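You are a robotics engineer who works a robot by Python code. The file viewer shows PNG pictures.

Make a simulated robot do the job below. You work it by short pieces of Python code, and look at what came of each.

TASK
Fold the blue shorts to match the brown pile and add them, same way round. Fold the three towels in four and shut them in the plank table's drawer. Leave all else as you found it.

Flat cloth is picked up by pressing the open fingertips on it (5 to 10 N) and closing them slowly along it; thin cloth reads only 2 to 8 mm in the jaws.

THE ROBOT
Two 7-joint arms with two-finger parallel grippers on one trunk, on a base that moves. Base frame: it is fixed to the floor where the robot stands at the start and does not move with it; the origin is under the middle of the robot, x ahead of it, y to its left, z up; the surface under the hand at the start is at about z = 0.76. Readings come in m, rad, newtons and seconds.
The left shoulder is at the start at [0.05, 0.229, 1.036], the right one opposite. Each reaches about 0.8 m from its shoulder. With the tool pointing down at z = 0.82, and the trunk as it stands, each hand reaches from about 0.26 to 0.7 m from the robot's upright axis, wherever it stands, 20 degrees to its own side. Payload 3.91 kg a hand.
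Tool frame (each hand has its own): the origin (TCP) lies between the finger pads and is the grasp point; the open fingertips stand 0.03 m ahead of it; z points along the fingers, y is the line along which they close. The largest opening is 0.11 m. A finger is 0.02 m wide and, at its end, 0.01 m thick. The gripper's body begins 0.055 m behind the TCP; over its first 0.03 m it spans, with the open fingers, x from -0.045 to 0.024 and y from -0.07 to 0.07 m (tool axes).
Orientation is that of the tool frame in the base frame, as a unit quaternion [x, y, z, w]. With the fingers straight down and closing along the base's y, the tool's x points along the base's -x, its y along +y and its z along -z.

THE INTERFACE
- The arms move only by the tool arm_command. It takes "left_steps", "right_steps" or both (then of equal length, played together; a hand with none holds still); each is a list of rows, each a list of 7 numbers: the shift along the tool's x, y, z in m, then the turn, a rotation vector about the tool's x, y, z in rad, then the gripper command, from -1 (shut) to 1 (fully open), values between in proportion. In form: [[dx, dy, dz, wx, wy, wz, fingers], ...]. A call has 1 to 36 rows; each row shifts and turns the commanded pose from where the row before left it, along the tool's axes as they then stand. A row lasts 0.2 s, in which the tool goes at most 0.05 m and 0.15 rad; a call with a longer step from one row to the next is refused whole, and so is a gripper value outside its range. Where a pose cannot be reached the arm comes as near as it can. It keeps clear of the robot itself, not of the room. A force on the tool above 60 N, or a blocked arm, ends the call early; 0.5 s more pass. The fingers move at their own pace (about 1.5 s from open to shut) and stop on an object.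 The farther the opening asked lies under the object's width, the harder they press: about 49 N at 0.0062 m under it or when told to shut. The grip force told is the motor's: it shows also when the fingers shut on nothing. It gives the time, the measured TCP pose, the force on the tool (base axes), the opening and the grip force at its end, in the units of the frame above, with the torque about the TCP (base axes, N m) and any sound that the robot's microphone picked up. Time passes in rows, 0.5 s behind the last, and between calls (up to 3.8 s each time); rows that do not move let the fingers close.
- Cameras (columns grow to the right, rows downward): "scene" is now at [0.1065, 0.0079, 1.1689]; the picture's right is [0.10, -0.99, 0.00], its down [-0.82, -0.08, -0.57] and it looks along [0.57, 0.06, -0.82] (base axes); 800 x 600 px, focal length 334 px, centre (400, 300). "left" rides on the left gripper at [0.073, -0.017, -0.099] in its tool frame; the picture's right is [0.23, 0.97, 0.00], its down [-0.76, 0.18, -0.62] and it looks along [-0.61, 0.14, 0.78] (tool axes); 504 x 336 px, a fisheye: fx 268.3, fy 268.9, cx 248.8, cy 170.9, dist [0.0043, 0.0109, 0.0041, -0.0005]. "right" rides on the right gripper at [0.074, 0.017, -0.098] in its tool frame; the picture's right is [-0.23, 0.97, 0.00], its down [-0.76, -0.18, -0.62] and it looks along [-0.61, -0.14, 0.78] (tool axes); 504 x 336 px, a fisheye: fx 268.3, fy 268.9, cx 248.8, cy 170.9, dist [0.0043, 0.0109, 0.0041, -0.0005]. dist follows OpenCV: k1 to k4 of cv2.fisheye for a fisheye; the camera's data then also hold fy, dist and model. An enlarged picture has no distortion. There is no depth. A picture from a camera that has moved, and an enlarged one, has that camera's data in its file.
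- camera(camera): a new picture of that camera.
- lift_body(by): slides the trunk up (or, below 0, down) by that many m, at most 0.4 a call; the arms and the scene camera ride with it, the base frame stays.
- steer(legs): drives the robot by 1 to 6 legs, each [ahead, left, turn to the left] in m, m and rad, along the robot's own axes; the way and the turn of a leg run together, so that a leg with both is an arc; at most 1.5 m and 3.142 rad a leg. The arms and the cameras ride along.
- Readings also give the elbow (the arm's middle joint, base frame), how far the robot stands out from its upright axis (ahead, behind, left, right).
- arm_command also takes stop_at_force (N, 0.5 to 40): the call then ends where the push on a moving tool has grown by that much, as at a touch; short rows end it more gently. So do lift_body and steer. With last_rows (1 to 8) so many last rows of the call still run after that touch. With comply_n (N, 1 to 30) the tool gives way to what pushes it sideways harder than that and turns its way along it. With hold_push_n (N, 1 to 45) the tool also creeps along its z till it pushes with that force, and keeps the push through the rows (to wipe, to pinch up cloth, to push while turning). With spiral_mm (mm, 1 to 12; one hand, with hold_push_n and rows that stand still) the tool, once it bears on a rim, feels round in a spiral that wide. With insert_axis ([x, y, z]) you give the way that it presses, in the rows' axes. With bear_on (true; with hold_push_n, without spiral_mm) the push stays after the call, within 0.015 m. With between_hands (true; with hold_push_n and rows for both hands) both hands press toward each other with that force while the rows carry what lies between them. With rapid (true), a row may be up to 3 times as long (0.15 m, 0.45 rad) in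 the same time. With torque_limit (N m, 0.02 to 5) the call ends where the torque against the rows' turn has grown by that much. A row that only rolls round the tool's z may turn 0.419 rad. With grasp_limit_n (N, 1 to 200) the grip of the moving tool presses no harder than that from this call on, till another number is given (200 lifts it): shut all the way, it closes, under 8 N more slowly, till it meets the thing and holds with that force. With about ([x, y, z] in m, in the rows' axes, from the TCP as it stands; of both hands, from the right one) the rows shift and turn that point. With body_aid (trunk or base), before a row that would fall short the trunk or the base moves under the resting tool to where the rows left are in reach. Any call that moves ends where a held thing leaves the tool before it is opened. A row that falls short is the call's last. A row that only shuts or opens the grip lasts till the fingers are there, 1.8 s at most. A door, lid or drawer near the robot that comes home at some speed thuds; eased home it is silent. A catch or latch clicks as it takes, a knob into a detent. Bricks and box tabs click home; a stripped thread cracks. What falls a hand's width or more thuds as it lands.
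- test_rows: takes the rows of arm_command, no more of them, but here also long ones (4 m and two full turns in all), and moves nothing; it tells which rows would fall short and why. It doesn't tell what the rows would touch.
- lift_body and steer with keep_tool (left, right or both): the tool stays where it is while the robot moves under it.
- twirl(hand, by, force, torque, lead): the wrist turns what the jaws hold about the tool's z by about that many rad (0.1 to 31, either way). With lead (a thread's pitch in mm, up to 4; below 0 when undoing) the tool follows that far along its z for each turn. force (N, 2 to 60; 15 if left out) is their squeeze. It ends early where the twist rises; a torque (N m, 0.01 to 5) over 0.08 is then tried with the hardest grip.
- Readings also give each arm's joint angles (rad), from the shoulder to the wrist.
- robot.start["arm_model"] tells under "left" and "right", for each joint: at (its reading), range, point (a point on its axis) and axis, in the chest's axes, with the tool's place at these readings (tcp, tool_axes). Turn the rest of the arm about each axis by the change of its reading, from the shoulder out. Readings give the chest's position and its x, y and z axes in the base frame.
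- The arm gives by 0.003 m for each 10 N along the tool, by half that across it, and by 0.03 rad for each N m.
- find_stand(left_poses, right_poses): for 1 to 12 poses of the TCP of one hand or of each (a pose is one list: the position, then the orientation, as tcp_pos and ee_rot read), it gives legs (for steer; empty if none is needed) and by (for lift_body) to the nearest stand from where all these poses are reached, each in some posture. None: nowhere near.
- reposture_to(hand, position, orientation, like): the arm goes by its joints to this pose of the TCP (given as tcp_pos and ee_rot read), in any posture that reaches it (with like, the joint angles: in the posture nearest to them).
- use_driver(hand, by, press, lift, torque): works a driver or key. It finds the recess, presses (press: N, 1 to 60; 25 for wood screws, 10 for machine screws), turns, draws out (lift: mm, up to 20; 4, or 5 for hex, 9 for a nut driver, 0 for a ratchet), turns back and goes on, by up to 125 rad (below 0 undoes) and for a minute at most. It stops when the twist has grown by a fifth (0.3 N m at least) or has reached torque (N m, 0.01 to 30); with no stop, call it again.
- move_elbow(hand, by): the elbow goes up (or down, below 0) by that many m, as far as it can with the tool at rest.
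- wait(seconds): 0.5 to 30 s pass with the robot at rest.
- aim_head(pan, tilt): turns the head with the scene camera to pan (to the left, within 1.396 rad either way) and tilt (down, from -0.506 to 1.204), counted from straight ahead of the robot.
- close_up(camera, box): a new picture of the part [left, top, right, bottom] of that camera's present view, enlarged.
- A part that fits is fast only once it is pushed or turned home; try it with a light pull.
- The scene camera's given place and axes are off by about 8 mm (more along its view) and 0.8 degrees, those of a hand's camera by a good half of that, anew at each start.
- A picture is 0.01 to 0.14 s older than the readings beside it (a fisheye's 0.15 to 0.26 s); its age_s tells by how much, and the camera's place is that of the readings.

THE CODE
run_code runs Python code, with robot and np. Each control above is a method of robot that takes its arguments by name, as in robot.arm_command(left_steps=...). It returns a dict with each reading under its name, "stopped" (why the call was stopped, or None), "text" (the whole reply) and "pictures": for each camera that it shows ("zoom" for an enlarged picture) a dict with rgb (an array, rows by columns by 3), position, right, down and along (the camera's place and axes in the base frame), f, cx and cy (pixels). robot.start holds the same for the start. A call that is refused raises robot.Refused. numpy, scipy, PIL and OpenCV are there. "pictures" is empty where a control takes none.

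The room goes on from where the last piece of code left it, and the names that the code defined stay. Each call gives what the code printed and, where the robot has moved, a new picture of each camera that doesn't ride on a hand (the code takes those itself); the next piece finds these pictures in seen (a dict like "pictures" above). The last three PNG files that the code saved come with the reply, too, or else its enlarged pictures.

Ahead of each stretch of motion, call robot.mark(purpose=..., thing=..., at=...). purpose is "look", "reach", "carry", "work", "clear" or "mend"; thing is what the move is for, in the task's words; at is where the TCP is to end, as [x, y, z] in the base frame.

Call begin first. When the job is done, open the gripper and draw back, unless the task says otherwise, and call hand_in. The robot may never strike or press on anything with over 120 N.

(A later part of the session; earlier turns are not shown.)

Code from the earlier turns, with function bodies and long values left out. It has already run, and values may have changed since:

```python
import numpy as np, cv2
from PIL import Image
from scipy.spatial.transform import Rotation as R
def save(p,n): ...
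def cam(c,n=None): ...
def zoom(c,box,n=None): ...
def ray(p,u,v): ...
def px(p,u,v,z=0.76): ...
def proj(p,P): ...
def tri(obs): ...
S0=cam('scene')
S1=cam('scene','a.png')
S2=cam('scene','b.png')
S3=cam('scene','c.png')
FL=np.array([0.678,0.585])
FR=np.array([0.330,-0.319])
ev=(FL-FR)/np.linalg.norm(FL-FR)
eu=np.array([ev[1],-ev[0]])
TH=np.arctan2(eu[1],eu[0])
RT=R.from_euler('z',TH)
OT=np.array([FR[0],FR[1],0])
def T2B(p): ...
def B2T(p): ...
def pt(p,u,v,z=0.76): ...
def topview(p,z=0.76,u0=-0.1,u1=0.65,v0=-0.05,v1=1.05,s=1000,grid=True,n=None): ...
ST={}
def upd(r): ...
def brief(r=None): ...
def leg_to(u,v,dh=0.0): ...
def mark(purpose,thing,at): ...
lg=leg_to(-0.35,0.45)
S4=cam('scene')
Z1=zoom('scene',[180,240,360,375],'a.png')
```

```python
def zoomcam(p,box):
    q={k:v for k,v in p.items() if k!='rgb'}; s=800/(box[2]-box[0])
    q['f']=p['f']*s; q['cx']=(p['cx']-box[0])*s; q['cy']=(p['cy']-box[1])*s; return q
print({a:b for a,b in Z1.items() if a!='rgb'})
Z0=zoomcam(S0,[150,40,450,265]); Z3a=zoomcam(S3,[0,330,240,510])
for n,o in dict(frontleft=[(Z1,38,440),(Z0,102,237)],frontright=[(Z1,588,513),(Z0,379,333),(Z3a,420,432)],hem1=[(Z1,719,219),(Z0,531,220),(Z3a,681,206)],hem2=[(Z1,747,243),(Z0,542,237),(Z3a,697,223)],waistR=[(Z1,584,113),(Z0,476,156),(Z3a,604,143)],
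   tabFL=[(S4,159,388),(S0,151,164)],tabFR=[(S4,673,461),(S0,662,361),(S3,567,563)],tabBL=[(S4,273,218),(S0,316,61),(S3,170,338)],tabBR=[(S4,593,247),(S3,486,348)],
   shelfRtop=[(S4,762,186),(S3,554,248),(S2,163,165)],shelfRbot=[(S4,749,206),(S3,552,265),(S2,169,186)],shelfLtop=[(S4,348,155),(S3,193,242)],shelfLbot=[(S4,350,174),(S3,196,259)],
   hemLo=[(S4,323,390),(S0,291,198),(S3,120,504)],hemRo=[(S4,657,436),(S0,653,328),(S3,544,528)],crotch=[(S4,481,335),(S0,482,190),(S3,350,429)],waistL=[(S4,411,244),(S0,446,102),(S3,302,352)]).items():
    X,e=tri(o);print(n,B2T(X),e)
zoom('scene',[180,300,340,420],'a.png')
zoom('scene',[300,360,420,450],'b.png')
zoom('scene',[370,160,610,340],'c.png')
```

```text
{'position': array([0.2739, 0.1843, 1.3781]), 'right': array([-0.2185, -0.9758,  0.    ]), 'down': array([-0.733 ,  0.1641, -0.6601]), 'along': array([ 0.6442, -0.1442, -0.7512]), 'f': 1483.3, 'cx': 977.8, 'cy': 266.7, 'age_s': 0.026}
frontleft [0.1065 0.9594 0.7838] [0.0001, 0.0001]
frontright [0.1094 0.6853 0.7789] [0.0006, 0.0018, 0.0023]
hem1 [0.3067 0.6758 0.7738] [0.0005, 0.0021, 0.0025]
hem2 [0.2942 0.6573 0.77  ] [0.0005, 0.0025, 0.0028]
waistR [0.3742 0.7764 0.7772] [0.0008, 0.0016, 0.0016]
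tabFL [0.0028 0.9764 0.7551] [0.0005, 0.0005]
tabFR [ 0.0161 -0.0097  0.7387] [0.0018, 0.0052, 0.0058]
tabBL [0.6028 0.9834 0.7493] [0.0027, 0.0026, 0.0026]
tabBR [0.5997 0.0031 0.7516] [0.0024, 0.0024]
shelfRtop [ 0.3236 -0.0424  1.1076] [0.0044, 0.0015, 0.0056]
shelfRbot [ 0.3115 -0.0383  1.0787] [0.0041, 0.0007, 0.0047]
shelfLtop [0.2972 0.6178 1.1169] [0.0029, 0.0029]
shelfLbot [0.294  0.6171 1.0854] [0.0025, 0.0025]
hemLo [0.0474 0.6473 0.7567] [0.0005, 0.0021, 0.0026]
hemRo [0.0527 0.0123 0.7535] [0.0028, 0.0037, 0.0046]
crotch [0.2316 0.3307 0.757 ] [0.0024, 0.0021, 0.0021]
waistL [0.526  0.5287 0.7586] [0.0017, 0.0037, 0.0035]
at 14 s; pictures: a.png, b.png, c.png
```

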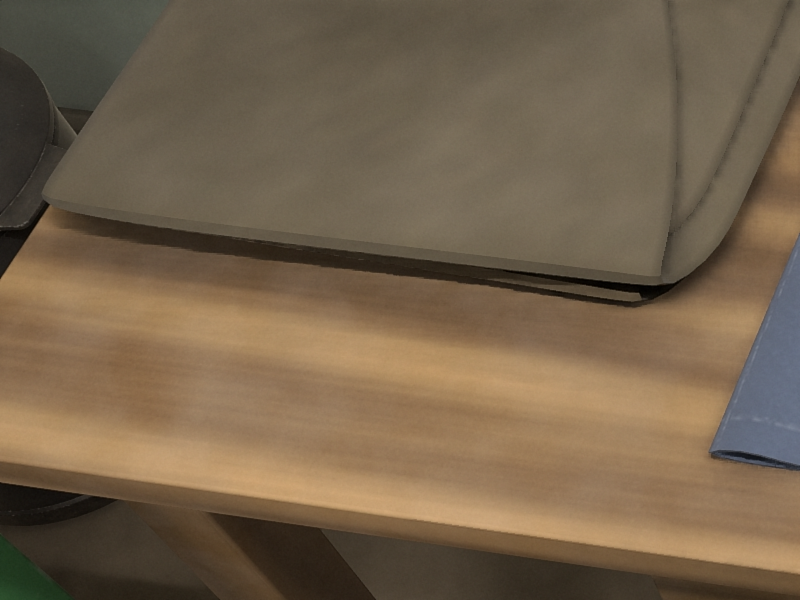

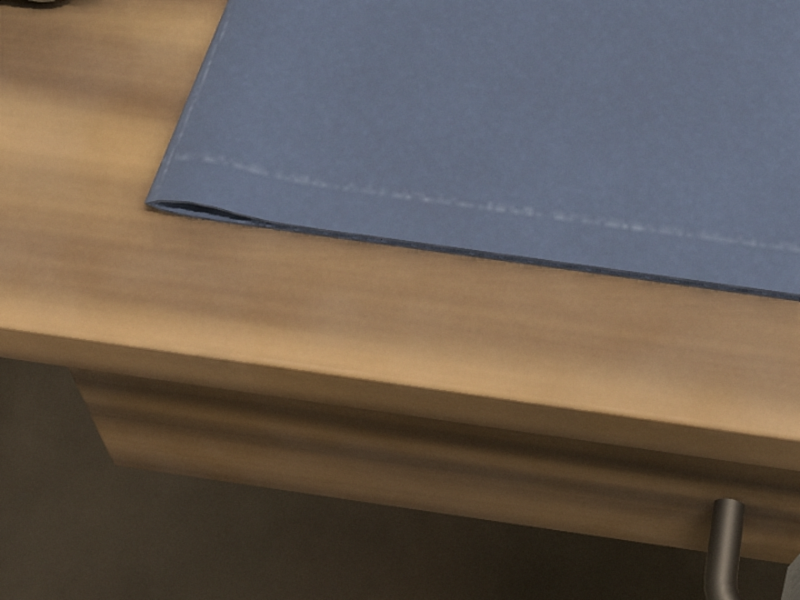

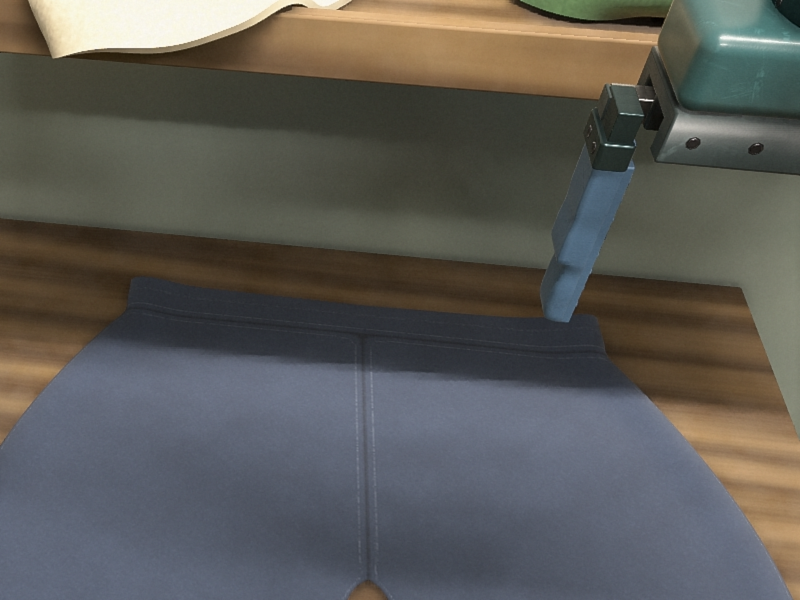

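```python
from scipy.optimize import least_squares
from scipy.spatial.transform import Slerp
from scipy.interpolate import PchipInterpolator
AM=robot.start['arm_model']
def fk(h,q):
    m=AM[h]; Rm=np.eye(3); t=np.zeros(3); pts=[]
    for i in range(7):
        a=np.array(m['axis'][i]);a=a/np.linalg.norm(a);p=np.array(m['point'][i])
        pts.append(Rm@p+t)
        Ri=R.from_rotvec(a*(q[i]-m['at'][i])).as_matrix()
        t=Rm@(p-Ri@p)+t; Rm=Rm@Ri
    return Rm@np.array(m['tcp'])+t, Rm@np.array(m['tool_axes']).T, np.array(pts)
def stand_now():
    x,y,h=ST['robot x, y, heading']; b=B2T(ST['chest position']); return (b[0],b[1],h-TH,b[2])
def ik(h,p,Rt,stand,q0=None,w=0.02):
    Rb=R.from_euler('z',stand[2]).as_matrix(); o=np.array([stand[0],stand[1],stand[3]])
    pc=Rb.T@(np.array(p)-o); Rc=Rb.T@Rt.as_matrix()
    q0=np.array(ST[h+'_joint angles'] if q0 is None else q0); rg=np.array(AM[h]['range'])
    q0=np.clip(q0,rg[:,0]+0.031,rg[:,1]-0.031)
    def f(q):
        a,b,_=fk(h,q); return np.r_[(a-pc)*10,R.from_matrix(b.T@Rc).as_rotvec()*2,w*(q-q0)*np.array([1,1,2,.3,.3,.3,.1])]
    s=least_squares(f,q0,bounds=(rg[:,0]+0.03,rg[:,1]-0.03))
    a,b,pts=fk(h,s.x)
    return s.x,np.linalg.norm(a-pc),np.linalg.norm(R.from_matrix(b.T@Rc).as_rotvec()),(Rb@pts.T).T+o
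def ori(yaw=0,tilt=0,roll=0):
    # yaw (deg): 0 = closing along v with camera toward -u; tilt>0 fingers lean away from the camera side; roll about tool x
    return R.from_euler('z',yaw,degrees=True)*R.from_quat([0,1,0,0])*R.from_euler('y',-tilt,degrees=True)*R.from_euler('x',roll,degrees=True)
def cur(h): return B2T(ST[h+'_tcp_pos']), RT.inv()*R.from_quat(ST[h+'_ee_rot'])
def G(w): return float(np.clip(2*w/0.11-1,-1,1))
GW={'left':0.11,'right':0.11}
def path(h,wps,n,ease=True):
    # wps: list of (p,R,w) ; None keeps the previous
    p0,r0=cur(h); P=[p0];Q=[r0];W=[GW[h]]
    for p,r,w in wps:
        P.append(P[-1] if p is None else np.array(p,float)); Q.append(Q[-1] if r is None else r); W.append(W[-1] if w is None else w)
    P=np.array(P); d=[max(np.linalg.norm(P[i+1]-P[i]),(Q[i].inv()*Q[i+1]).magnitude()/3,1e-4) for i in range(len(P)-1)]
    s=np.r_[0,np.cumsum(d)]; L=s[-1]; s/=L
    if n is None: return L
    t=np.arange(n+1)/n
    if ease: t=0.55*t+0.45*(t*t*(3-2*t))
    t=np.clip(t,0,1)
    pp=PchipInterpolator(s,P)(t) if len(P)>2 else P[0]+t[:,None]*(P[1]-P[0])
    qq=Slerp(s,R.concatenate(Q))(t); ww=np.interp(t,s,W)
    return pp,qq,ww
def torows(pp,qq,ww):
    return [[*map(float,qq[i].inv().apply(pp[i+1]-pp[i])),*map(float,(qq[i].inv()*qq[i+1]).as_rotvec()),G(ww[i+1])] for i in range(len(pp)-1)]
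def plan(left=None,right=None,step=0.035,n=None,ease=True):
    hs={k:v for k,v in (('left',left),('right',right)) if v}
    n=n or max(2,int(np.ceil(max(path(h,w,None) for h,w in hs.items())/step)))
    while True:
        rows={h+'_steps':torows(*path(h,w,n,ease)) for h,w in hs.items()}
        if all(np.linalg.norm(r[:3])<0.0495 and np.linalg.norm(r[3:6])<0.148 for v in rows.values() for r in v): return rows
        n+=1
LOG=[]
def run(rows,quiet=False,**kw):
    n=len(next(iter(rows.values())))
    k=int(np.ceil(n/36)); m=int(np.ceil(n/k))
    for i in range(0,n,m):
        r=robot.arm_command(**{a:b[i:i+m] for a,b in rows.items()},**kw); upd(r); LOG.append(r['text'])
        if r['stopped']: break
    for a,b in rows.items(): GW[a[:-6]]=(b[-1][6]+1)*0.055
    extra=[l for l in r['text'].split('\n') if not any(l.startswith(x) for x in('time','left_','right_','trunk tr','robot x','stands','chest','head pan'))]
    if extra: print('  >>',extra)
    if not quiet: brief()
    return r
def test(rows):
    n=len(next(iter(rows.values())))
    t=robot.test_rows(**{a:b[:36] for a,b in rows.items()})['text']; print('test',n,'rows:',t); return t
def go(left=None,right=None,step=0.035,n=None,ease=True,quiet=False,**kw): return run(plan(left,right,step,n,ease),quiet=quiet,**kw)
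print(ori(0,45).as_matrix().round(2), ori(90,0).as_matrix().round(2))
for h in('left','right'):
    print(ik(h,*cur(h),stand_now())[:3])
for hd in (35,45):
  for st,pl,ol,pr,orr in [((-0.33,0.42),[0.09,0.628,0.785],ori(90,-30),[0.495,0.5,0.785],ori(40,42)),((-0.33,0.42),[0.09,0.50,0.88],ori(90,-10),[0.495,0.42,0.86],ori(40,45)),((-0.33,-0.0),[0.09,0.08,0.88],ori(90,-10),[0.495,0.2,0.86],ori(40,45)),((-0.33,-0.05),[0.09,0.035,0.79],ori(90,30),[0.495,0.16,0.79],ori(40,45))]:
    stand=(*st,np.radians(hd),1.06)
    print(hd,st)
    for h,p,o in(('left',pl,ol),('right',pr,orr)):
        q,e,er,pts=ik(h,p,o,stand); print('  ',h,q.round(2),round(e,3),round(er,3),'elb',pts[3].round(2),'wr',pts[5].round(2))
```

```text
[[-0.71  0.    0.71]
 [ 0.    1.    0.  ]
 [-0.71  0.   -0.71]] [[-0. -1.  0.]
 [-1.  0.  0.]
 [-0.  0. -1.]]
(array([ 1.5423,  0.6346, -1.431 ,  1.3986,  1.5273, -1.6906,  0.7648]), np.float64(4.049911441198881e-08), np.float64(1.9097493722066533e-07))
(array([ 1.6442,  0.701 , -1.463 ,  1.5893, -1.5091,  1.7149, -2.2482]), np.float64(1.1548968933636611e-08), np.float64(4.6190791410431346e-08))
35 (-0.33, 0.42)
   left [ 1.28  0.14 -1.47  1.18  1.77 -1.32  1.91] 0.0 0.0 elb [-0.19  0.83  0.97] wr [0.09 0.72 0.95]
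   right [ 1.41  0.69 -1.8   0.8  -1.58  0.5  -2.97] 0.009 0.071 elb [0.15 0.25 1.02] wr [0.38 0.43 0.92]
35 (-0.33, 0.42)
   left [ 1.5  -0.21 -1.46  1.23  1.58 -1.54  2.4 ] 0.0 0.0 elb [-0.13  0.74  1.04] wr [0.09 0.53 1.07]
   right [ 1.6   0.97 -1.88  1.09 -1.58  0.53 -2.97] 0.008 0.079 elb [0.14 0.17 1.06] wr [0.37 0.34 0.99]
35 (-0.33, -0.0)
   left [ 1.5  -0.21 -1.46  1.23  1.58 -1.54  2.4 ] 0.0 0.0 elb [-0.13  0.32  1.04] wr [0.09 0.11 1.07]
   right [ 1.5   0.39 -1.73  0.53 -1.58  0.6  -2.97] 0.012 0.064 elb [ 0.14 -0.07  1.03] wr [0.37 0.11 0.99]
35 (-0.33, -0.05)
   left [ 1.24 -0.37 -1.57  1.21  0.91 -1.88  2.46] 0.026 0.119 elb [-0.13  0.21  0.97] wr [ 0.06 -0.02  0.96]
   right [ 1.37  0.31 -1.75  0.41 -1.58  0.47 -2.97] 0.021 0.085 elb [ 0.13 -0.1   1.  ] wr [0.36 0.07 0.92]
45 (-0.33, 0.42)
   left [ 1.28 -0.15 -1.47  0.89  1.77 -1.39  1.75] 0.0 0.0 elb [-0.2   0.78  0.98] wr [0.09 0.72 0.95]
   right [ 1.39  1.01 -1.76  0.99 -1.59  0.49 -2.97] 0.003 0.026 elb [0.17 0.24 1.02] wr [0.39 0.42 0.93]
45 (-0.33, 0.42)
   left [ 1.59 -0.37 -1.57  1.12  1.72 -1.42  2.27] 0.009 0.044 elb [-0.16  0.72  1.06] wr [0.08 0.54 1.07]
   right [ 1.69  1.28 -1.97  1.24 -1.6   0.52 -2.97] 0.005 0.057 elb [0.15 0.16 1.07] wr [0.38 0.34 0.99]
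45 (-0.33, -0.0)
   left [ 1.59 -0.37 -1.57  1.12  1.72 -1.42  2.27] 0.009 0.044 elb [-0.16  0.3   1.06] wr [0.08 0.12 1.07]
   right [ 1.42  0.73 -1.48  0.76 -1.77  0.7  -2.95] 0.0 0.0 elb [ 0.17 -0.09  1.02] wr [0.39 0.11 0.99]
45 (-0.33, -0.05)
   left [ 1.19 -0.37 -1.57  1.34  0.84 -1.77  2.39] 0.055 0.257 elb [-0.18  0.24  0.96] wr [0.02 0.01 0.96]
   right [ 1.36  0.63 -1.68  0.62 -1.61  0.51 -2.97] 0.002 0.015 elb [ 0.17 -0.11  1.  ] wr [0.39 0.07 0.92]
at 14 s; pictures: none, as the robot has not moved
```

```python
def segd(a,b,c,d):
    t=np.linspace(0,1,15)[:,None]; A=a+t*(b-a); C=c+t*(d-c)
    return np.min(np.linalg.norm(A[:,None]-C[None],axis=2))
def check(stand,pl,ol,pr,orr,ql=None,qr=None):
    out=[];S=[]
    for h,p,o,q0 in(('left',pl,ol,ql),('right',pr,orr,qr)):
        q,e,er,pts=ik(h,p,o,stand,q0); out.append(f'{h[0]} q{q.round(2)} e{e:.3f}/{er:.2f} elb{pts[3].round(2)}'); S.append([pts[1],pts[3],pts[5],np.array(p)])
    d=min(segd(S[0][i],S[0][i+1],S[1][j],S[1][j+1]) for i in range(3) for j in range(3))
    print(np.round(stand,2),' | '.join(out),'gap %.2f'%d)
qr=[1.5,0.7,-1.5,1.1,-1.5,0.8,0.0]
for hd in (20,30):
  for b in ((-0.28,0.40),(-0.31,0.40),(-0.28,0.33)):
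    check((*b,np.radians(hd),1.04),[0.09,0.628,0.785],ori(90,-25),[0.495,0.5,0.785],ori(-145,-45),qr=qr)
print()
for hd in (20,30):
  for b in ((-0.28,0.2),(-0.28,0.1),(-0.28,0.0),(-0.31,0.05)):
    check((*b,np.radians(hd),1.04),[0.09,0.035,0.79],ori(90,0),[0.495,0.16,0.79],ori(-145,-48),qr=qr)
```

```text
[-0.28  0.4   0.35  1.04] l q[ 1.29  0.71 -1.47  1.77  1.69 -1.25  2.22] e0.000/0.00 elb[-0.15  0.89  0.97] | r q[ 1.35  0.25 -1.52  0.59 -1.79  0.61  0.14] e0.000/0.00 elb[0.15 0.25 0.97] gap 0.37
[-0.31  0.4   0.35  1.04] l q[ 1.31  0.63 -1.47  1.64  1.71 -1.27  2.16] e0.000/0.00 elb[-0.16  0.88  0.97] | r q[ 1.37  0.04 -1.5   0.13 -1.45  0.58 -0.29] e0.009/0.02 elb[0.1  0.31 0.98] gap 0.34
[-0.28  0.33  0.35  1.04] l q[ 1.3   0.82 -1.47  1.69  1.77 -1.3   2.01] e0.000/0.00 elb[-0.18  0.84  0.98] | r q[ 1.36 -0.08 -1.51  0.13 -1.63  0.57 -0.08] e0.011/0.03 elb[0.11 0.28 0.98] gap 0.36
[-0.28  0.4   0.52  1.04] l q[ 1.3   0.45 -1.47  1.58  1.7  -1.32  2.13] e0.000/0.00 elb[-0.17  0.86  0.97] | r q[ 1.33  0.63 -1.52  0.98 -2.    0.64  0.45] e0.000/0.00 elb[0.18 0.21 0.98] gap 0.38
[-0.31  0.4   0.52  1.04] l q[ 1.32  0.36 -1.47  1.44  1.72 -1.33  2.06] e0.000/0.00 elb[-0.18  0.85  0.97] | r q[ 1.34  0.53 -1.52  0.73 -1.8   0.6   0.2 ] e0.000/0.00 elb[0.15 0.24 0.98] gap 0.37
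[-0.28  0.33  0.52  1.04] l q[ 1.32  0.55 -1.46  1.49  1.76 -1.36  1.94] e0.000/0.00 elb[-0.19  0.81  0.97] | r q[ 1.35  0.39 -1.52  0.72 -1.97  0.64  0.41] e0.000/0.00 elb[0.18 0.21 0.98] gap 0.38

[-0.28  0.2   0.35  1.04] l q[ 1.32 -0.37 -1.57  1.35  1.31 -1.41  2.94] e0.043/0.20 elb[-0.01  0.4   0.97] | r q[ 1.32  0.7  -1.52  1.01 -1.76  0.54  0.11] e0.000/0.00 elb[ 0.14 -0.09  0.98] gap 0.17
[-0.28  0.1   0.35  1.04] l q[ 1.3  -0.32 -1.52  1.34  1.28 -1.65  2.86] e0.000/0.00 elb[-0.01  0.32  0.96] | r q[ 1.34  0.43 -1.52  0.82 -1.88  0.56  0.24] e0.000/0.00 elb[ 0.15 -0.11  0.97] gap 0.14
[-0.28  0.    0.35  1.04] l q[ 1.31 -0.01 -1.5   1.61  1.31 -1.65  2.82] e0.000/0.00 elb[-0.02  0.31  0.96] | r q[ 1.36 -0.06 -1.5   0.14 -1.59  0.53 -0.12] e0.002/0.01 elb[ 0.12 -0.06  0.98] gap 0.10
[-0.31  0.05  0.35  1.04] l q[ 1.32 -0.2  -1.5   1.35  1.3  -1.63  2.76] e0.000/0.00 elb[-0.04  0.31  0.97] | r q[ 1.36  0.03 -1.5   0.13 -1.44  0.53 -0.29] e0.007/0.02 elb[ 0.1  -0.03  0.98] gap 0.07
[-0.28  0.2   0.52  1.04] l q[ 1.23 -0.37 -1.57  1.46  1.22 -1.33  2.86] e0.072/0.33 elb[-0.06  0.44  0.95] | r q[ 1.29  1.02 -1.53  1.24 -1.87  0.51  0.29] e0.000/0.00 elb[ 0.15 -0.11  0.99] gap 0.20
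[-0.28  0.1   0.52  1.04] l q[ 1.32 -0.37 -1.57  1.37  1.32 -1.51  2.79] e0.021/0.10 elb[-0.05  0.35  0.97] | r q[ 1.31  0.77 -1.53  1.12 -2.05  0.58  0.49] e0.000/0.00 elb[ 0.18 -0.13  0.98] gap 0.18
[-0.28  0.    0.52  1.04] l q[ 1.3  -0.21 -1.51  1.45  1.3  -1.65  2.68] e0.000/0.00 elb[-0.06  0.3   0.96] | r q[ 1.34  0.46 -1.52  0.83 -2.06  0.6   0.51] e0.000/0.00 elb[ 0.18 -0.14  0.97] gap 0.18
[-0.31  0.05  0.52  1.04] l q[ 1.36 -0.37 -1.57  1.22  1.36 -1.55  2.64] e0.006/0.03 elb[-0.08  0.3   0.98] | r q[ 1.34  0.53 -1.52  0.75 -1.87  0.55  0.27] e0.000/0.00 elb[ 0.15 -0.11  0.98] gap 0.16
at 14 s; pictures: none, as the robot has not moved
```

```python
mark('reach','blue shorts, left edge',[0.09,0.628,0.80])
lg=leg_to(-0.29,0.385,np.radians(27));print(lg)
brief(robot.steer(legs=[lg],keep_tool='both'))
brief(robot.lift_body(by=-0.18))
brief(robot.aim_head(pan=-0.47,tilt=0.75))
rows=plan(left=[([0.09,0.635,0.85],ori(90,-25),0.06)],
          right=[([0.26,0.30,0.90],ori(-75,-10),0.09),([0.40,0.43,0.86],ori(-145,-42),0.06)],step=0.045)
test(rows)
```

```text
[0.04218644612419393, -0.061950663928858056, 0.47676859224553825]
t 18.2 stopped None base [-0.2925  0.3889] 0.473 chest z 1.236 out [0.6, 0.3, 0.3, 0.6]
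  left [0.1958 0.639  1.0755] z [-0. -0. -1.] y [ 0.  1. -0.] w 0.11 g 0.0 F [0.1 0.3 0.2] elb [-0.08  0.76  1.24]
  right [0.1533 0.2398 1.113 ] z [ 0.    0.01 -1.  ] y [0.   1.   0.01] w 0.11 g 0.1 F [-0.2 -0.5  0.2] elb [ 0.05 -0.04  1.24]
t 20.9 stopped None base [-0.2925  0.3889] 0.473 chest z 1.0564 out [0.6, 0.3, 0.3, 0.6]
  left [0.1956 0.6392 0.8964] z [-0. -0. -1.] y [ 0.  1. -0.] w 0.11 g 0.0 F [-0.   0.1  0.1] elb [-0.08  0.76  1.06]
  right [0.1532 0.2401 0.9339] z [ 0.    0.01 -1.  ] y [0.   1.   0.01] w 0.11 g 0.1 F [-0.2 -0.2 -0.3] elb [ 0.05 -0.04  1.06]
t 22.3 stopped None base [-0.2925  0.3889] 0.473 chest z 1.0564 out [0.6, 0.3, 0.3, 0.6]
  left [0.1955 0.6391 0.8956] z [-0. -0. -1.] y [ 0.  1. -0.] w 0.11 g 0.1 F [-0.2  0.3  0.3] elb [-0.08  0.76  1.05]
  right [0.1531 0.2399 0.9334] z [ 0.    0.01 -1.  ] y [0.   1.   0.01] w 0.11 g 0.2 F [ 0.1 -0.4 -0.2] elb [ 0.05 -0.04  1.06]
test 22 rows: every row is in reach
at 22 s; pictures: scene
```

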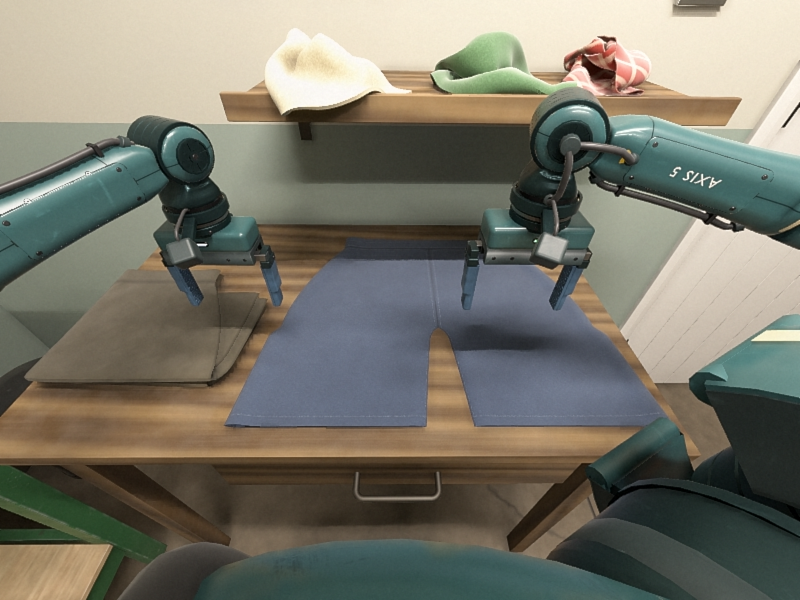

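```python
S5=cam('scene')
BOX={'shelf':([0.30,-0.045,1.076],[0.61,0.62,1.115]),'table':([0,0,0.72],[0.6,0.975,0.757]),'wall':([0.61,-2,0],[1,3,3]),'vise':([-0.2,0.95,0.8],[0.2,1.3,1.05])}
def hand_spheres(h,w):
    s=-1 if h=='left' else 1
    S=[([0,0,-0.19],0.068),([0,0,-0.135],0.05),([0.078,0.017*s,-0.106],0.028)]
    for x in(-0.045,0.024):
        for y in(-0.07,0,0.07):
            for z in(-0.055,-0.085,-0.11): S.append(([x,y,z],0.002))
    for y in(-1,1): S.append(([0,y*(w/2+0.012),-0.05],0.014))
    return np.array([a for a,b in S]),np.array([b for a,b in S])
def clear(rows):
    for k,v in rows.items():
        h=k[:-6]; p,r=cur(h); best={b:(9,0) for b in BOX}; tip=9
        for i,row in enumerate(v):
            p=p+r.apply(row[:3]); r=r*R.from_rotvec(row[3:6]); w=(row[6]+1)*0.055
            c,rad=hand_spheres(h,w); C=r.apply(c)+p
            for b,(lo,hi) in BOX.items():
                d=(np.linalg.norm(np.maximum(np.maximum(np.array(lo)-C,C-np.array(hi)),0),axis=1)-rad).min()
                if d<best[b][0]: best[b]=(round(float(d),3),i)
            tip=min(tip,(r.apply([[x,y*(w/2+0.01),0.03] for x in(-.01,.01) for y in(-1,1)])+p)[:,2].min())
        print(h,{b:x for b,x in best.items() if x[0]<0.15},'lowest tip %.3f'%tip)
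rows=plan(left=[([0.09,0.635,0.85],ori(90,-25),0.06)],
          right=[([0.20,0.29,0.87],ori(-75,-10),0.09),([0.30,0.37,0.845],ori(-135,-38),0.07),([0.43,0.455,0.84],ori(-145,-45),0.06)],step=0.045)
clear(rows);test(rows)
for n,(u,v) in dict(hemLo=(225,425),hemLi=(426,426),hemRi=(476,426),crotch=(440,328),waistL=(346,238)).items(): print(n,pt(S5,u,v))
print('legs',pt(S5,509,551,0),pt(S5,226,548,0))
```

```text
left {'shelf': (0.039, 0), 'table': (0.122, 24)} lowest tip 0.819
right {'shelf': (0.026, 11), 'table': (0.088, 24)} lowest tip 0.812
test 25 rows: every row is in reach
hemLo [0.0478 0.646  0.76  ]
hemLi [0.0471 0.3639 0.76  ]
hemRi [0.0473 0.2939 0.76  ]
crotch [0.232  0.3286 0.76  ]
waistL [0.5295 0.5345 0.76  ]
legs [0.0413 0.0801 0.    ] [0.046  0.9142 0.    ]
at 22 s; pictures: scene
```

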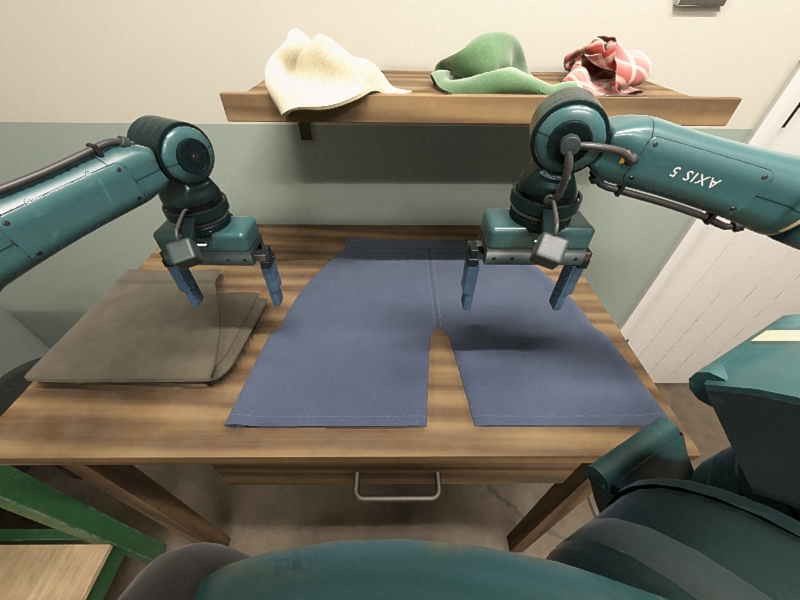

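```python
for n,o in dict(shelfRtop=[(S4,762,186),(S3,554,248),(S5,741,97)],shelfRbot=[(S4,749,206),(S3,552,265),(S5,730,125)],shelfLtop=[(S4,348,155),(S3,193,242),(S5,220,92)],shelfLbot=[(S4,350,174),(S3,196,259),(S5,226,121)]).items():
    X,e=tri(o);print(n,B2T(X),e)
rows=plan(left=[([0.09,0.64,0.83],ori(90,-25),0.06)],
          right=[([0.19,0.29,0.865],ori(-75,-10),0.09),([0.29,0.37,0.84],ori(-135,-38),0.07),([0.45,0.47,0.83],ori(-145,-45),0.06)],step=0.045)
clear(rows)
run(rows)
L1=cam('left','a.png');R1=cam('right','b.png');S6=cam('scene')
```

```text
shelfRtop [ 0.3206 -0.0391  1.1061] [0.0015, 0.0017, 0.0003]
shelfRbot [ 0.3092 -0.0361  1.077 ] [0.0016, 0.0021, 0.0013]
shelfLtop [0.298  0.6195 1.1162] [0.004, 0.002, 0.0022]
shelfLbot [0.2943 0.6196 1.0848] [0.0044, 0.0015, 0.0042]
left {'shelf': (0.039, 0), 'table': (0.102, 25)} lowest tip 0.799
right {'shelf': (0.037, 23), 'table': (0.078, 25), 'wall': (0.136, 25)} lowest tip 0.802
  >> ["left joints allow a turn about the tool's z of: [5.061, -0.873]", "right joints allow a turn about the tool's z of: [3.142, -3.84]"]
t 28.0 stopped None base [-0.2925  0.3889] 0.473 chest z 1.0564 out [0.73, 0.3, 0.43, 0.47]
  left [0.0898 0.6397 0.8299] z [ 0.   -0.42 -0.91] y [-1.  0. -0.] w 0.0611 g 0.0 F [-0.3 -0.3  0.1] elb [-0.18  0.86  0.97]
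  right [0.4495 0.4704 0.8301] z [ 0.58  0.41 -0.71] y [ 0.58 -0.82 -0.  ] w 0.06 g 0.0 F [ 1.2 -0.9  0.5] elb [0.16 0.16 1.  ]
at 28 s; pictures: scene, a.png, b.png
```

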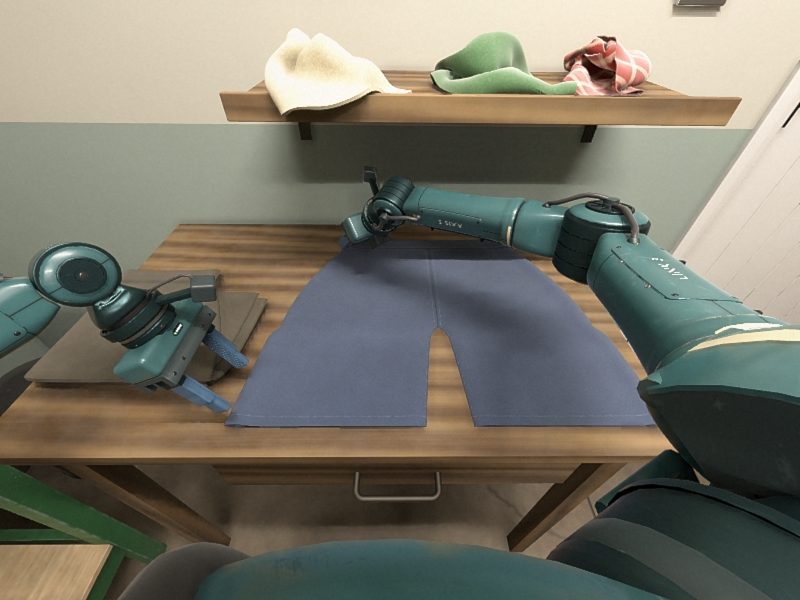

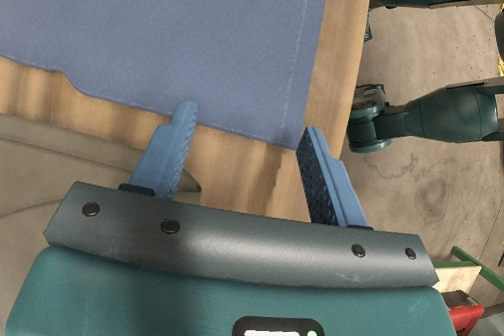

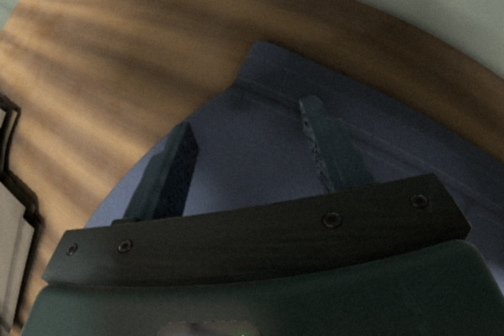

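```python
print('hemLo',pt(L1,300,149,0.758),'waistL',pt(R1,254,42,0.758),'band',pt(R1,233,85,0.758))
X,e=tri([(L1,300,149),(S5,225,425)]);print(B2T(X),e)
X,e=tri([(R1,254,42),(S5,346,238)]);print(B2T(X),e)
zl=zoom('left',[330,0,504,170],'a.png')
for z in(0,0.1,0.2,0.4): print(z,pt(L1,350,120,z),pt(L1,366,30,z),pt(L1,470,110,z))
topview(L1,z=0.758,u0=0,u1=0.3,v0=0.5,v1=0.8,s=2000,n='b.png')
topview(R1,z=0.758,u0=0.35,u1=0.6,v0=0.35,v1=0.65,s=2000,n='c.png');
```

```text
hemLo [0.0438 0.6351 0.758 ] waistL [0.548  0.5265 0.758 ] band [0.5054 0.5249 0.758 ]
[0.045  0.6375 0.7683] [0.004, 0.004]
[0.5584 0.5373 0.7401] [0.0032, 0.0032]
0 [-0.3738  0.5644  0.    ] [-0.3671  0.1927  0.    ] [-1.0572  0.3244  0.    ]
0.1 [-0.3233  0.5697  0.1   ] [-0.3174  0.2371  0.1   ] [-0.9349  0.3549  0.1   ]
0.2 [-0.2728  0.5749  0.2   ] [-0.2676  0.2814  0.2   ] [-0.8125  0.3854  0.2   ]
0.4 [-0.1719  0.5854  0.4   ] [-0.1681  0.3701  0.4   ] [-0.5678  0.4464  0.4   ]
at 28 s; pictures: a.png, b.png, c.png
```

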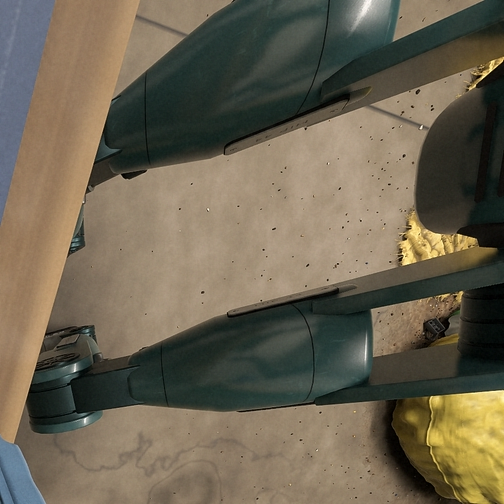

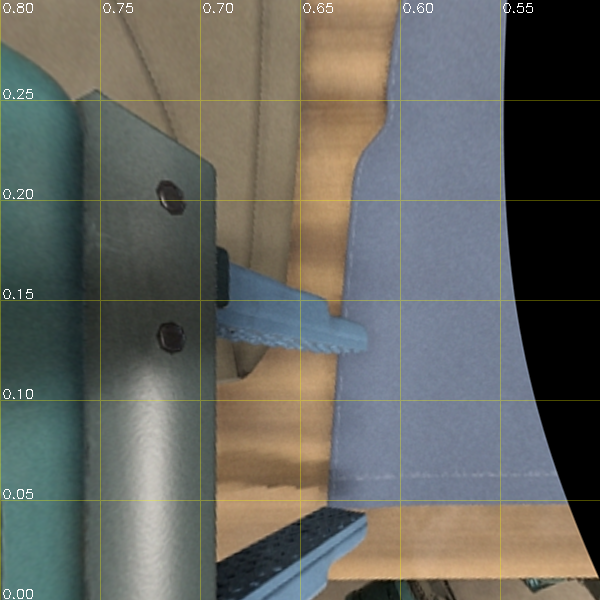

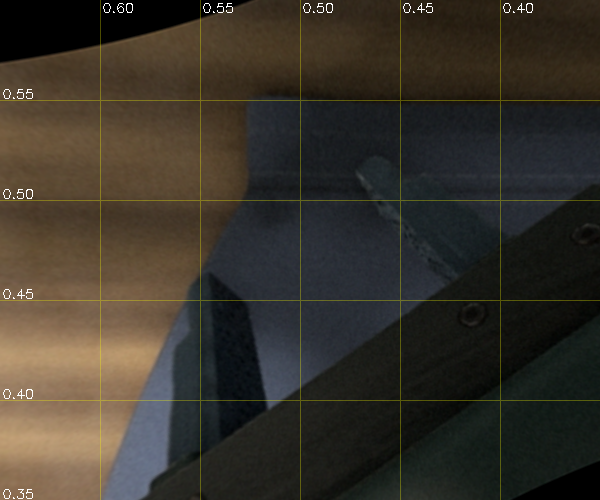

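```python
def tipcorners(h,p=None,r=None,w=None):
    if p is None: p,r=cur(h)
    w=ST[h+'_width'] if w is None else w
    return [r.apply([[x,s*(w/2+y),0.03] for x,y in((-.01,0),(.01,0),(.01,.01),(-.01,.01))])+p for s in(-1,1)]
def overlay(pic,polys,n,scale=2,gain=1.0,col=(255,0,0)):
    im=cv2.resize(np.clip(pic['rgb']*float(gain),0,255).astype(np.uint8),None,fx=scale,fy=scale,interpolation=cv2.INTER_CUBIC)
    for P in polys:
        q=(proj(pic,T2B(P))+0.0)*scale
        if np.abs(q).max()<1e4: cv2.polylines(im,[(q*16).astype(np.int32)],True,col,1,cv2.LINE_AA,4)
    Image.fromarray(im).save(n)
zl=zoom('left',[150,60,360,200]); overlay(zl,tipcorners('left'),'a.png')
zr=zoom('right',[150,30,360,170]); overlay(zr,tipcorners('right'),'b.png',gain=2.5)
zs=zoom('scene',[150,320,290,425]); overlay(zs,tipcorners('left'),'c.png',scale=1)
```

```text
at 28 s; pictures: a.png, b.png, c.png
```

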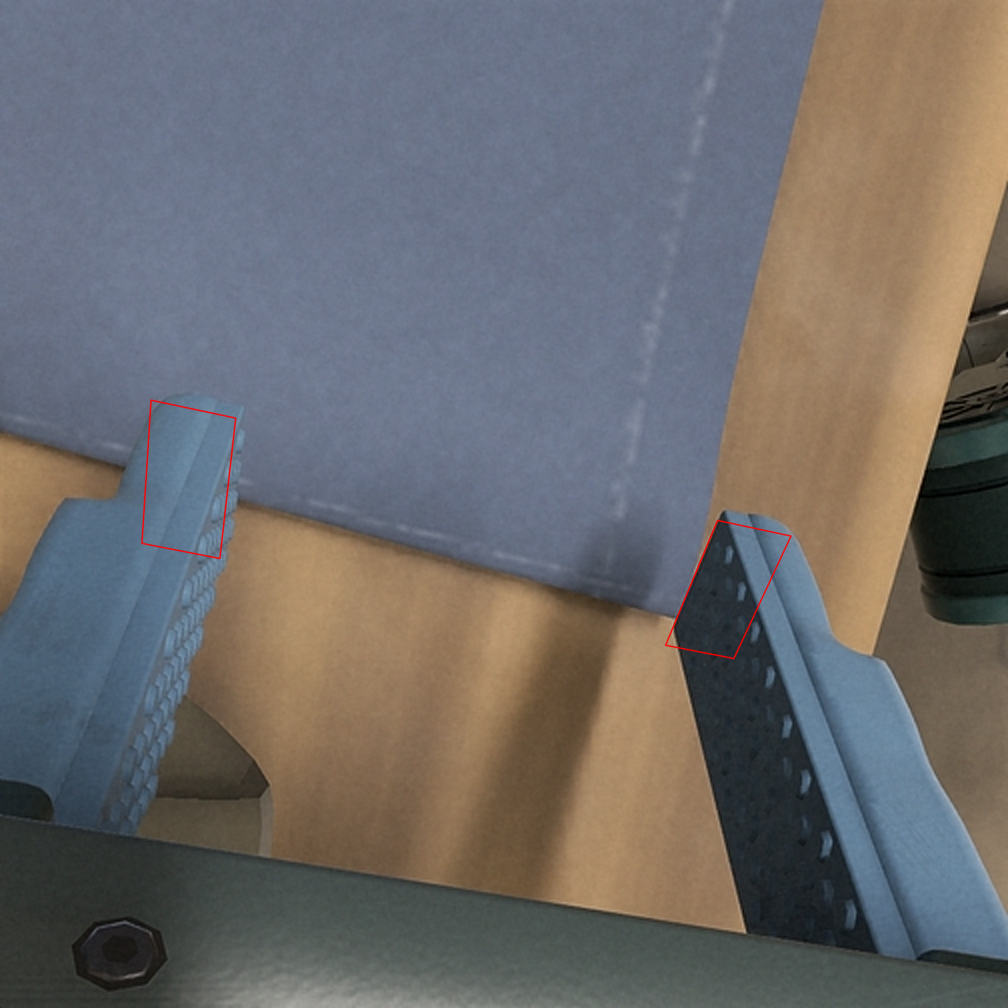

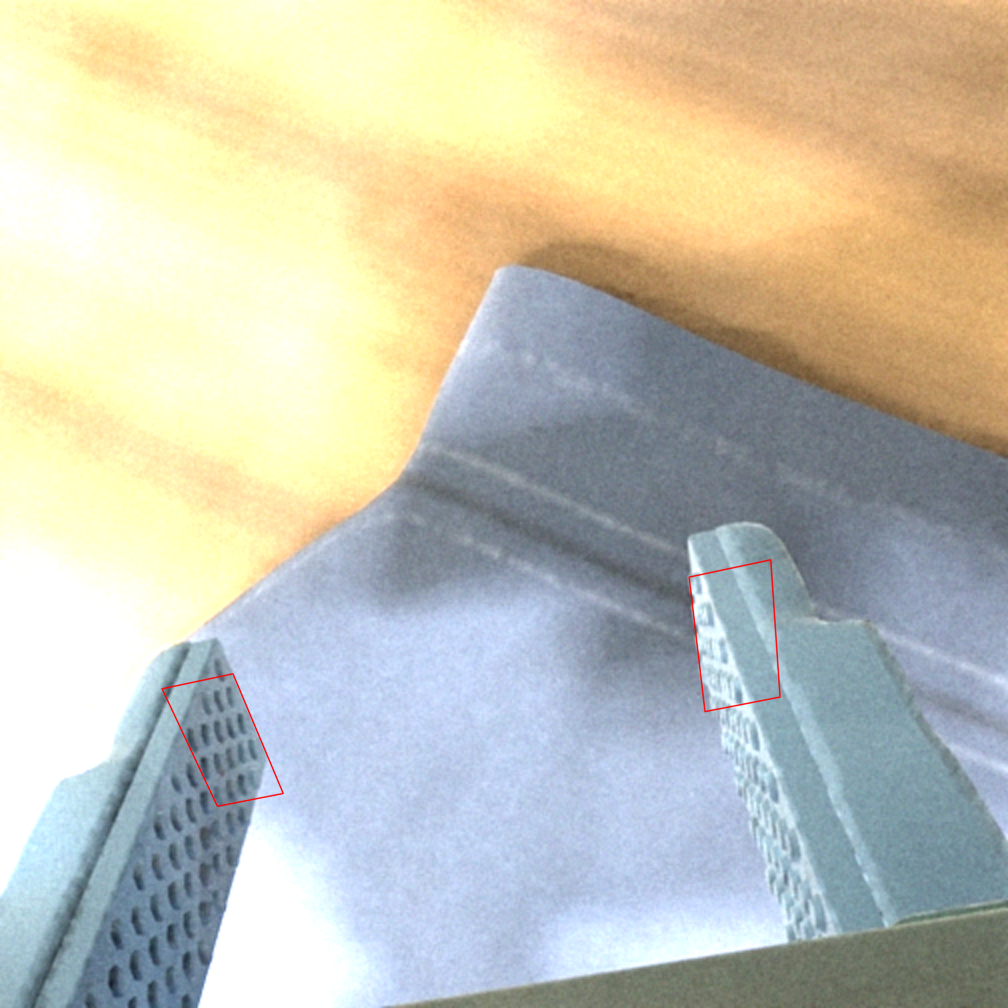

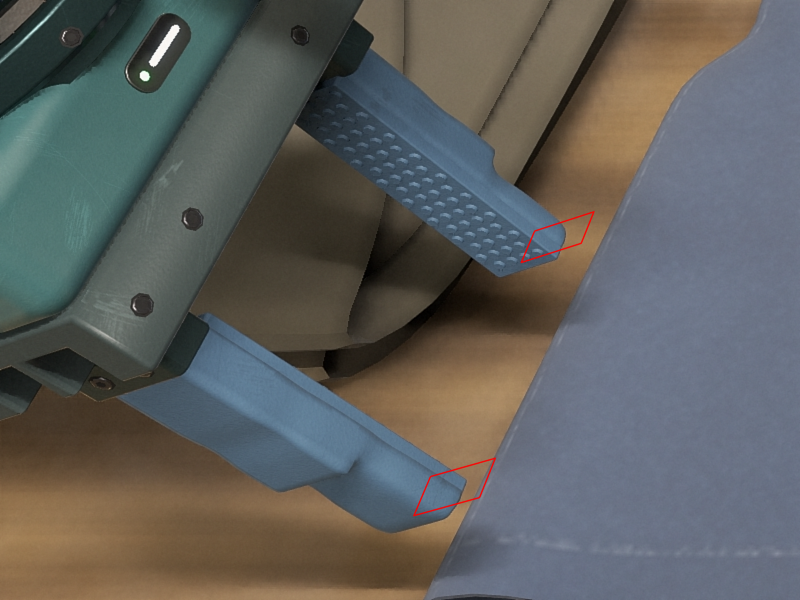

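```python
def fixcam(p,c):
    # small mount corrections found from the fingertips (as a turn of the camera)
    dx,dy={'left':(1.0,-2.0),'right':(-1.0,-8.0),'scene':(-3.5,3.0)}[c]; f0={'scene':333.7}.get(c,268.3)
    q=dict(p); M=np.stack([p['right'],p['down'],p['along']],1)
    M=M@R.from_rotvec([dy/f0,-dx/f0,0]).as_matrix()
    q['right'],q['down'],q['along']=M[:,0],M[:,1],M[:,2]; return q
print('waistL',pt(fixcam(R1,'right'),254,42,0.76),'hemLo',pt(fixcam(L1,'left'),300,149,0.76),pt(fixcam(S5,'scene'),225,425),pt(fixcam(S5,'scene'),346,238))
def tcp_for(C,r):
    # TCP such that the lowest fingertip edge (or face centre) is at C
    x=r.apply([1,0,0])[2]; s=0 if abs(x)<0.03 else -np.sign(x)
    return np.array(C,float)-r.apply([0.01*s,0,0.03])
oL=ori(90,-25); oR=ori(-145,-45)
pL=tcp_for([0.092,0.622,0.768],oL); pR=tcp_for([0.508,0.487,0.768],oR); print(pL,pR)
rows=plan(left=[(pL,oL,0.06)],right=[(pR,oR,0.06)],step=0.02); clear(rows)
run(rows)
overlay(fixcam(zoom('left',[150,60,360,200]),'left'),tipcorners('left'),'a.png',scale=1.5)
overlay(fixcam(zoom('right',[150,30,360,170]),'right'),tipcorners('right'),'b.png',scale=1.5,gain=1.5)
```

```text
waistL [0.54   0.5215 0.76  ] hemLo [0.0448 0.6365 0.76  ] [0.0538 0.6412 0.76  ] [0.5433 0.5275 0.76  ]
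[0.092  0.6256 0.7994] [0.4964 0.4789 0.7963]
left {'table': (0.071, 2)} lowest tip 0.768
right {'shelf': (0.054, 0), 'table': (0.044, 2), 'wall': (0.089, 2)} lowest tip 0.768
  >> ["left joints allow a turn about the tool's z of: [5.061, -0.873]", "right joints allow a turn about the tool's z of: [2.967, -3.316]"]
t 29.1 stopped None base [-0.2925  0.3889] 0.473 chest z 1.0564 out [0.78, 0.3, 0.42, 0.42]
  left [0.0926 0.626  0.7993] z [-0.   -0.42 -0.91] y [-1.  0.  0.] w 0.0611 g 0.0 F [-0.   0.1  0.3] elb [-0.17  0.85  0.96]
  right [0.4963 0.4786 0.7969] z [ 0.58  0.41 -0.71] y [ 0.58 -0.82 -0.  ] w 0.06 g 0.0 F [ 0.5 -0.9  2.1] elb [0.16 0.21 0.98]
at 29 s; pictures: scene, a.png, b.png
```

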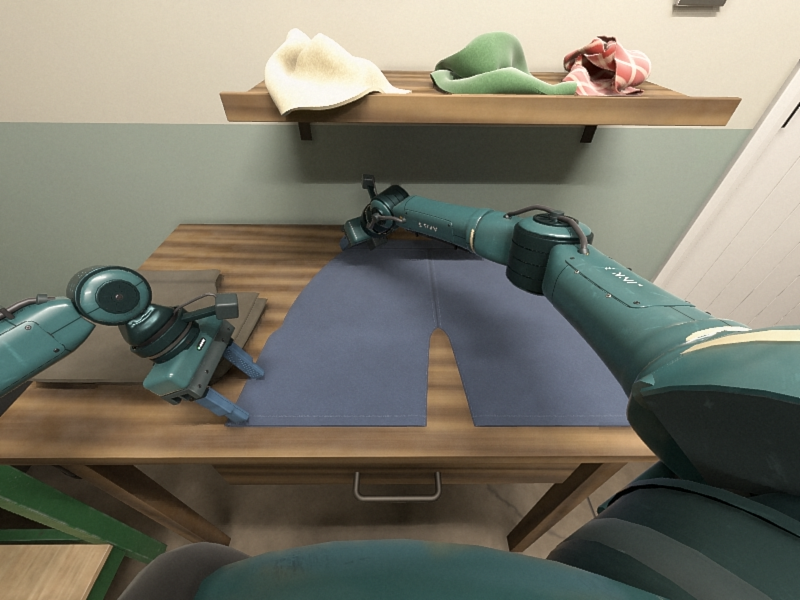

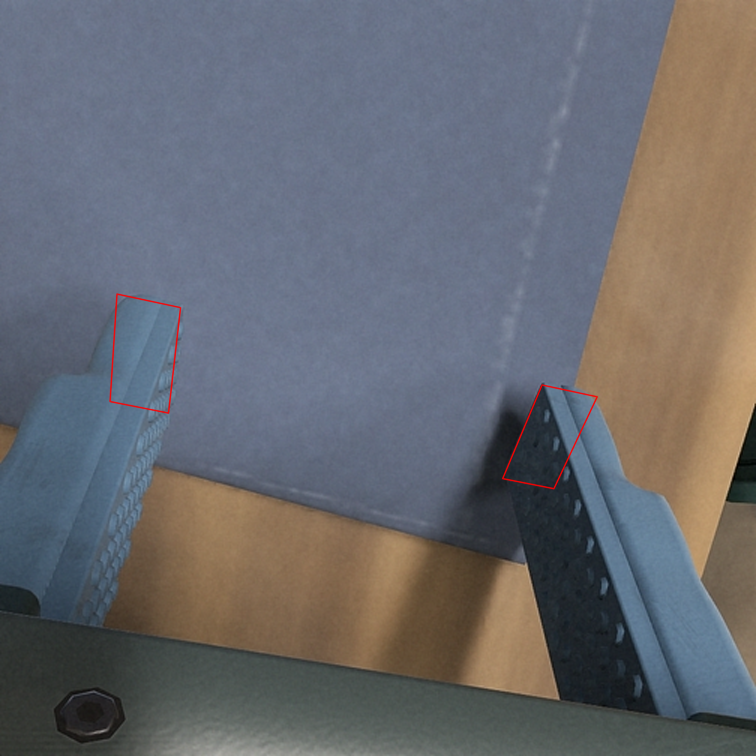

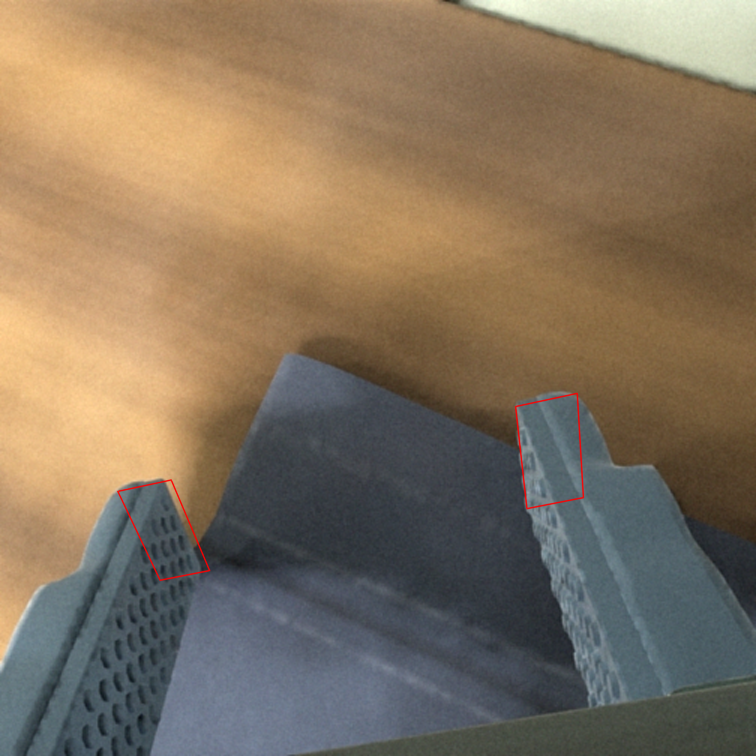

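```python
def pinch(hands,shift={},push=7.0,nstill=5,dw=0.006,axis=None,during={}):
    n=max(int(np.ceil(GW[h]/dw)) for h in hands); rows={}; ax=[]
    for h in hands:
        p,r=cur(h); w=GW[h]
        d=r.inv().apply(shift.get(h,[0,0,0])); e=r.inv().apply(during.get(h,[0,0,0]))/n
        rows[h+'_steps']=[[*map(float,d),0,0,0,G(w)]]+[[0,0,0,0,0,0,G(w)]]*nstill+[[*map(float,e),0,0,0,G(w*(1-(i+1)/n))] for i in range(n)]+[[0,0,0,0,0,0,-1]]
        ax.append(r.inv().apply([0,0,-1]))
    a=np.mean(ax,0) if axis is None else np.array(axis,float); a/=np.linalg.norm(a)
    kw={} if a[2]>0.999 else dict(insert_axis=[float(x) for x in a])
    return run(rows,hold_push_n=push,**kw)
r=pinch(['left','right'],shift={'left':[0.003,0,0],'right':[-0.003,-0.004,0]},push=7.5)
print(r['text'])
zoom('left',[150,40,360,200],'a.png');zoom('right',[150,30,360,170],'b.png');zoom('scene',[150,320,330,455],'c.png');
```

```text
>> ["left joints allow a turn about the tool's z of: [5.061, -0.873]", "right joints allow a turn about the tool's z of: [2.967, -3.316]"]
t 39.3 stopped None base [-0.2925  0.3889] 0.473 chest z 1.0566 out [0.77, 0.3, 0.42, 0.42]
  left [0.0961 0.6274 0.7925] z [ 0.   -0.43 -0.9 ] y [-1.    0.   -0.01] w 0.0058 g 5.3 F [2.3 0.1 8.2] elb [-0.17  0.85  0.96]
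  right [0.4932 0.4753 0.7963] z [ 0.58  0.41 -0.71] y [ 0.58 -0.82  0.  ] w 0.0048 g 48.7 F [-2.6 -1.2  7.1] elb [0.16 0.21 0.98]
time: 39.3
left_tcp_pos: [0.6451, 0.232, 0.7925]
left_ee_rot: [-0.551, 0.805, -0.126, -0.179]
left_wrist_force: [2.2, -0.7, 8.2]
left_mean force: [0.76, -0.67, 7.27]
left_ft_torque: [-0.05, 0.01, 0.01]
left_width: 0.0058
left_gripper_force: 5.3
left_joint angles: [1.19, 0.478, -1.325, 1.534, 1.614, -1.393, 2.077]
left_elbow: [0.473, 0.5319, 0.9559]
right_tcp_pos: [0.961, -0.0526, 0.7963]
right_ee_rot: [0.916, 0.113, 0.381, -0.047]
right_wrist_force: [-2.9, -0.2, 7.1]
right_mean force: [-0.73, -0.55, 7.35]
right_ft_torque: [0.1, 0.02, 0.12]
right_width: 0.0048
right_gripper_force: 48.7
right_joint angles: [1.293, 0.518, -1.436, 0.822, -1.937, 0.632, 0.271]
right_elbow: [0.5519, -0.1839, 0.983]
left joints allow a turn about the tool's z of: [5.061, -0.873]
right joints allow a turn about the tool's z of: [2.967, -3.316]
trunk travel left (down, up): [-0.276, 0.227]
robot x, y, heading: [0.1967, 0.149, 0.106]
stands out: [0.77, 0.3, 0.42, 0.42]
chest position: [0.1956, 0.1461, 1.0566]
chest axes: [[0.9945, 0.1049, 0.0016], [-0.1049, 0.9945, -0.0003], [-0.0016, 0.0001, 1.0]]
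head pan, tilt: [-0.469, 0.749]
at 39 s; pictures: scene, a.png, b.png, c.png
```

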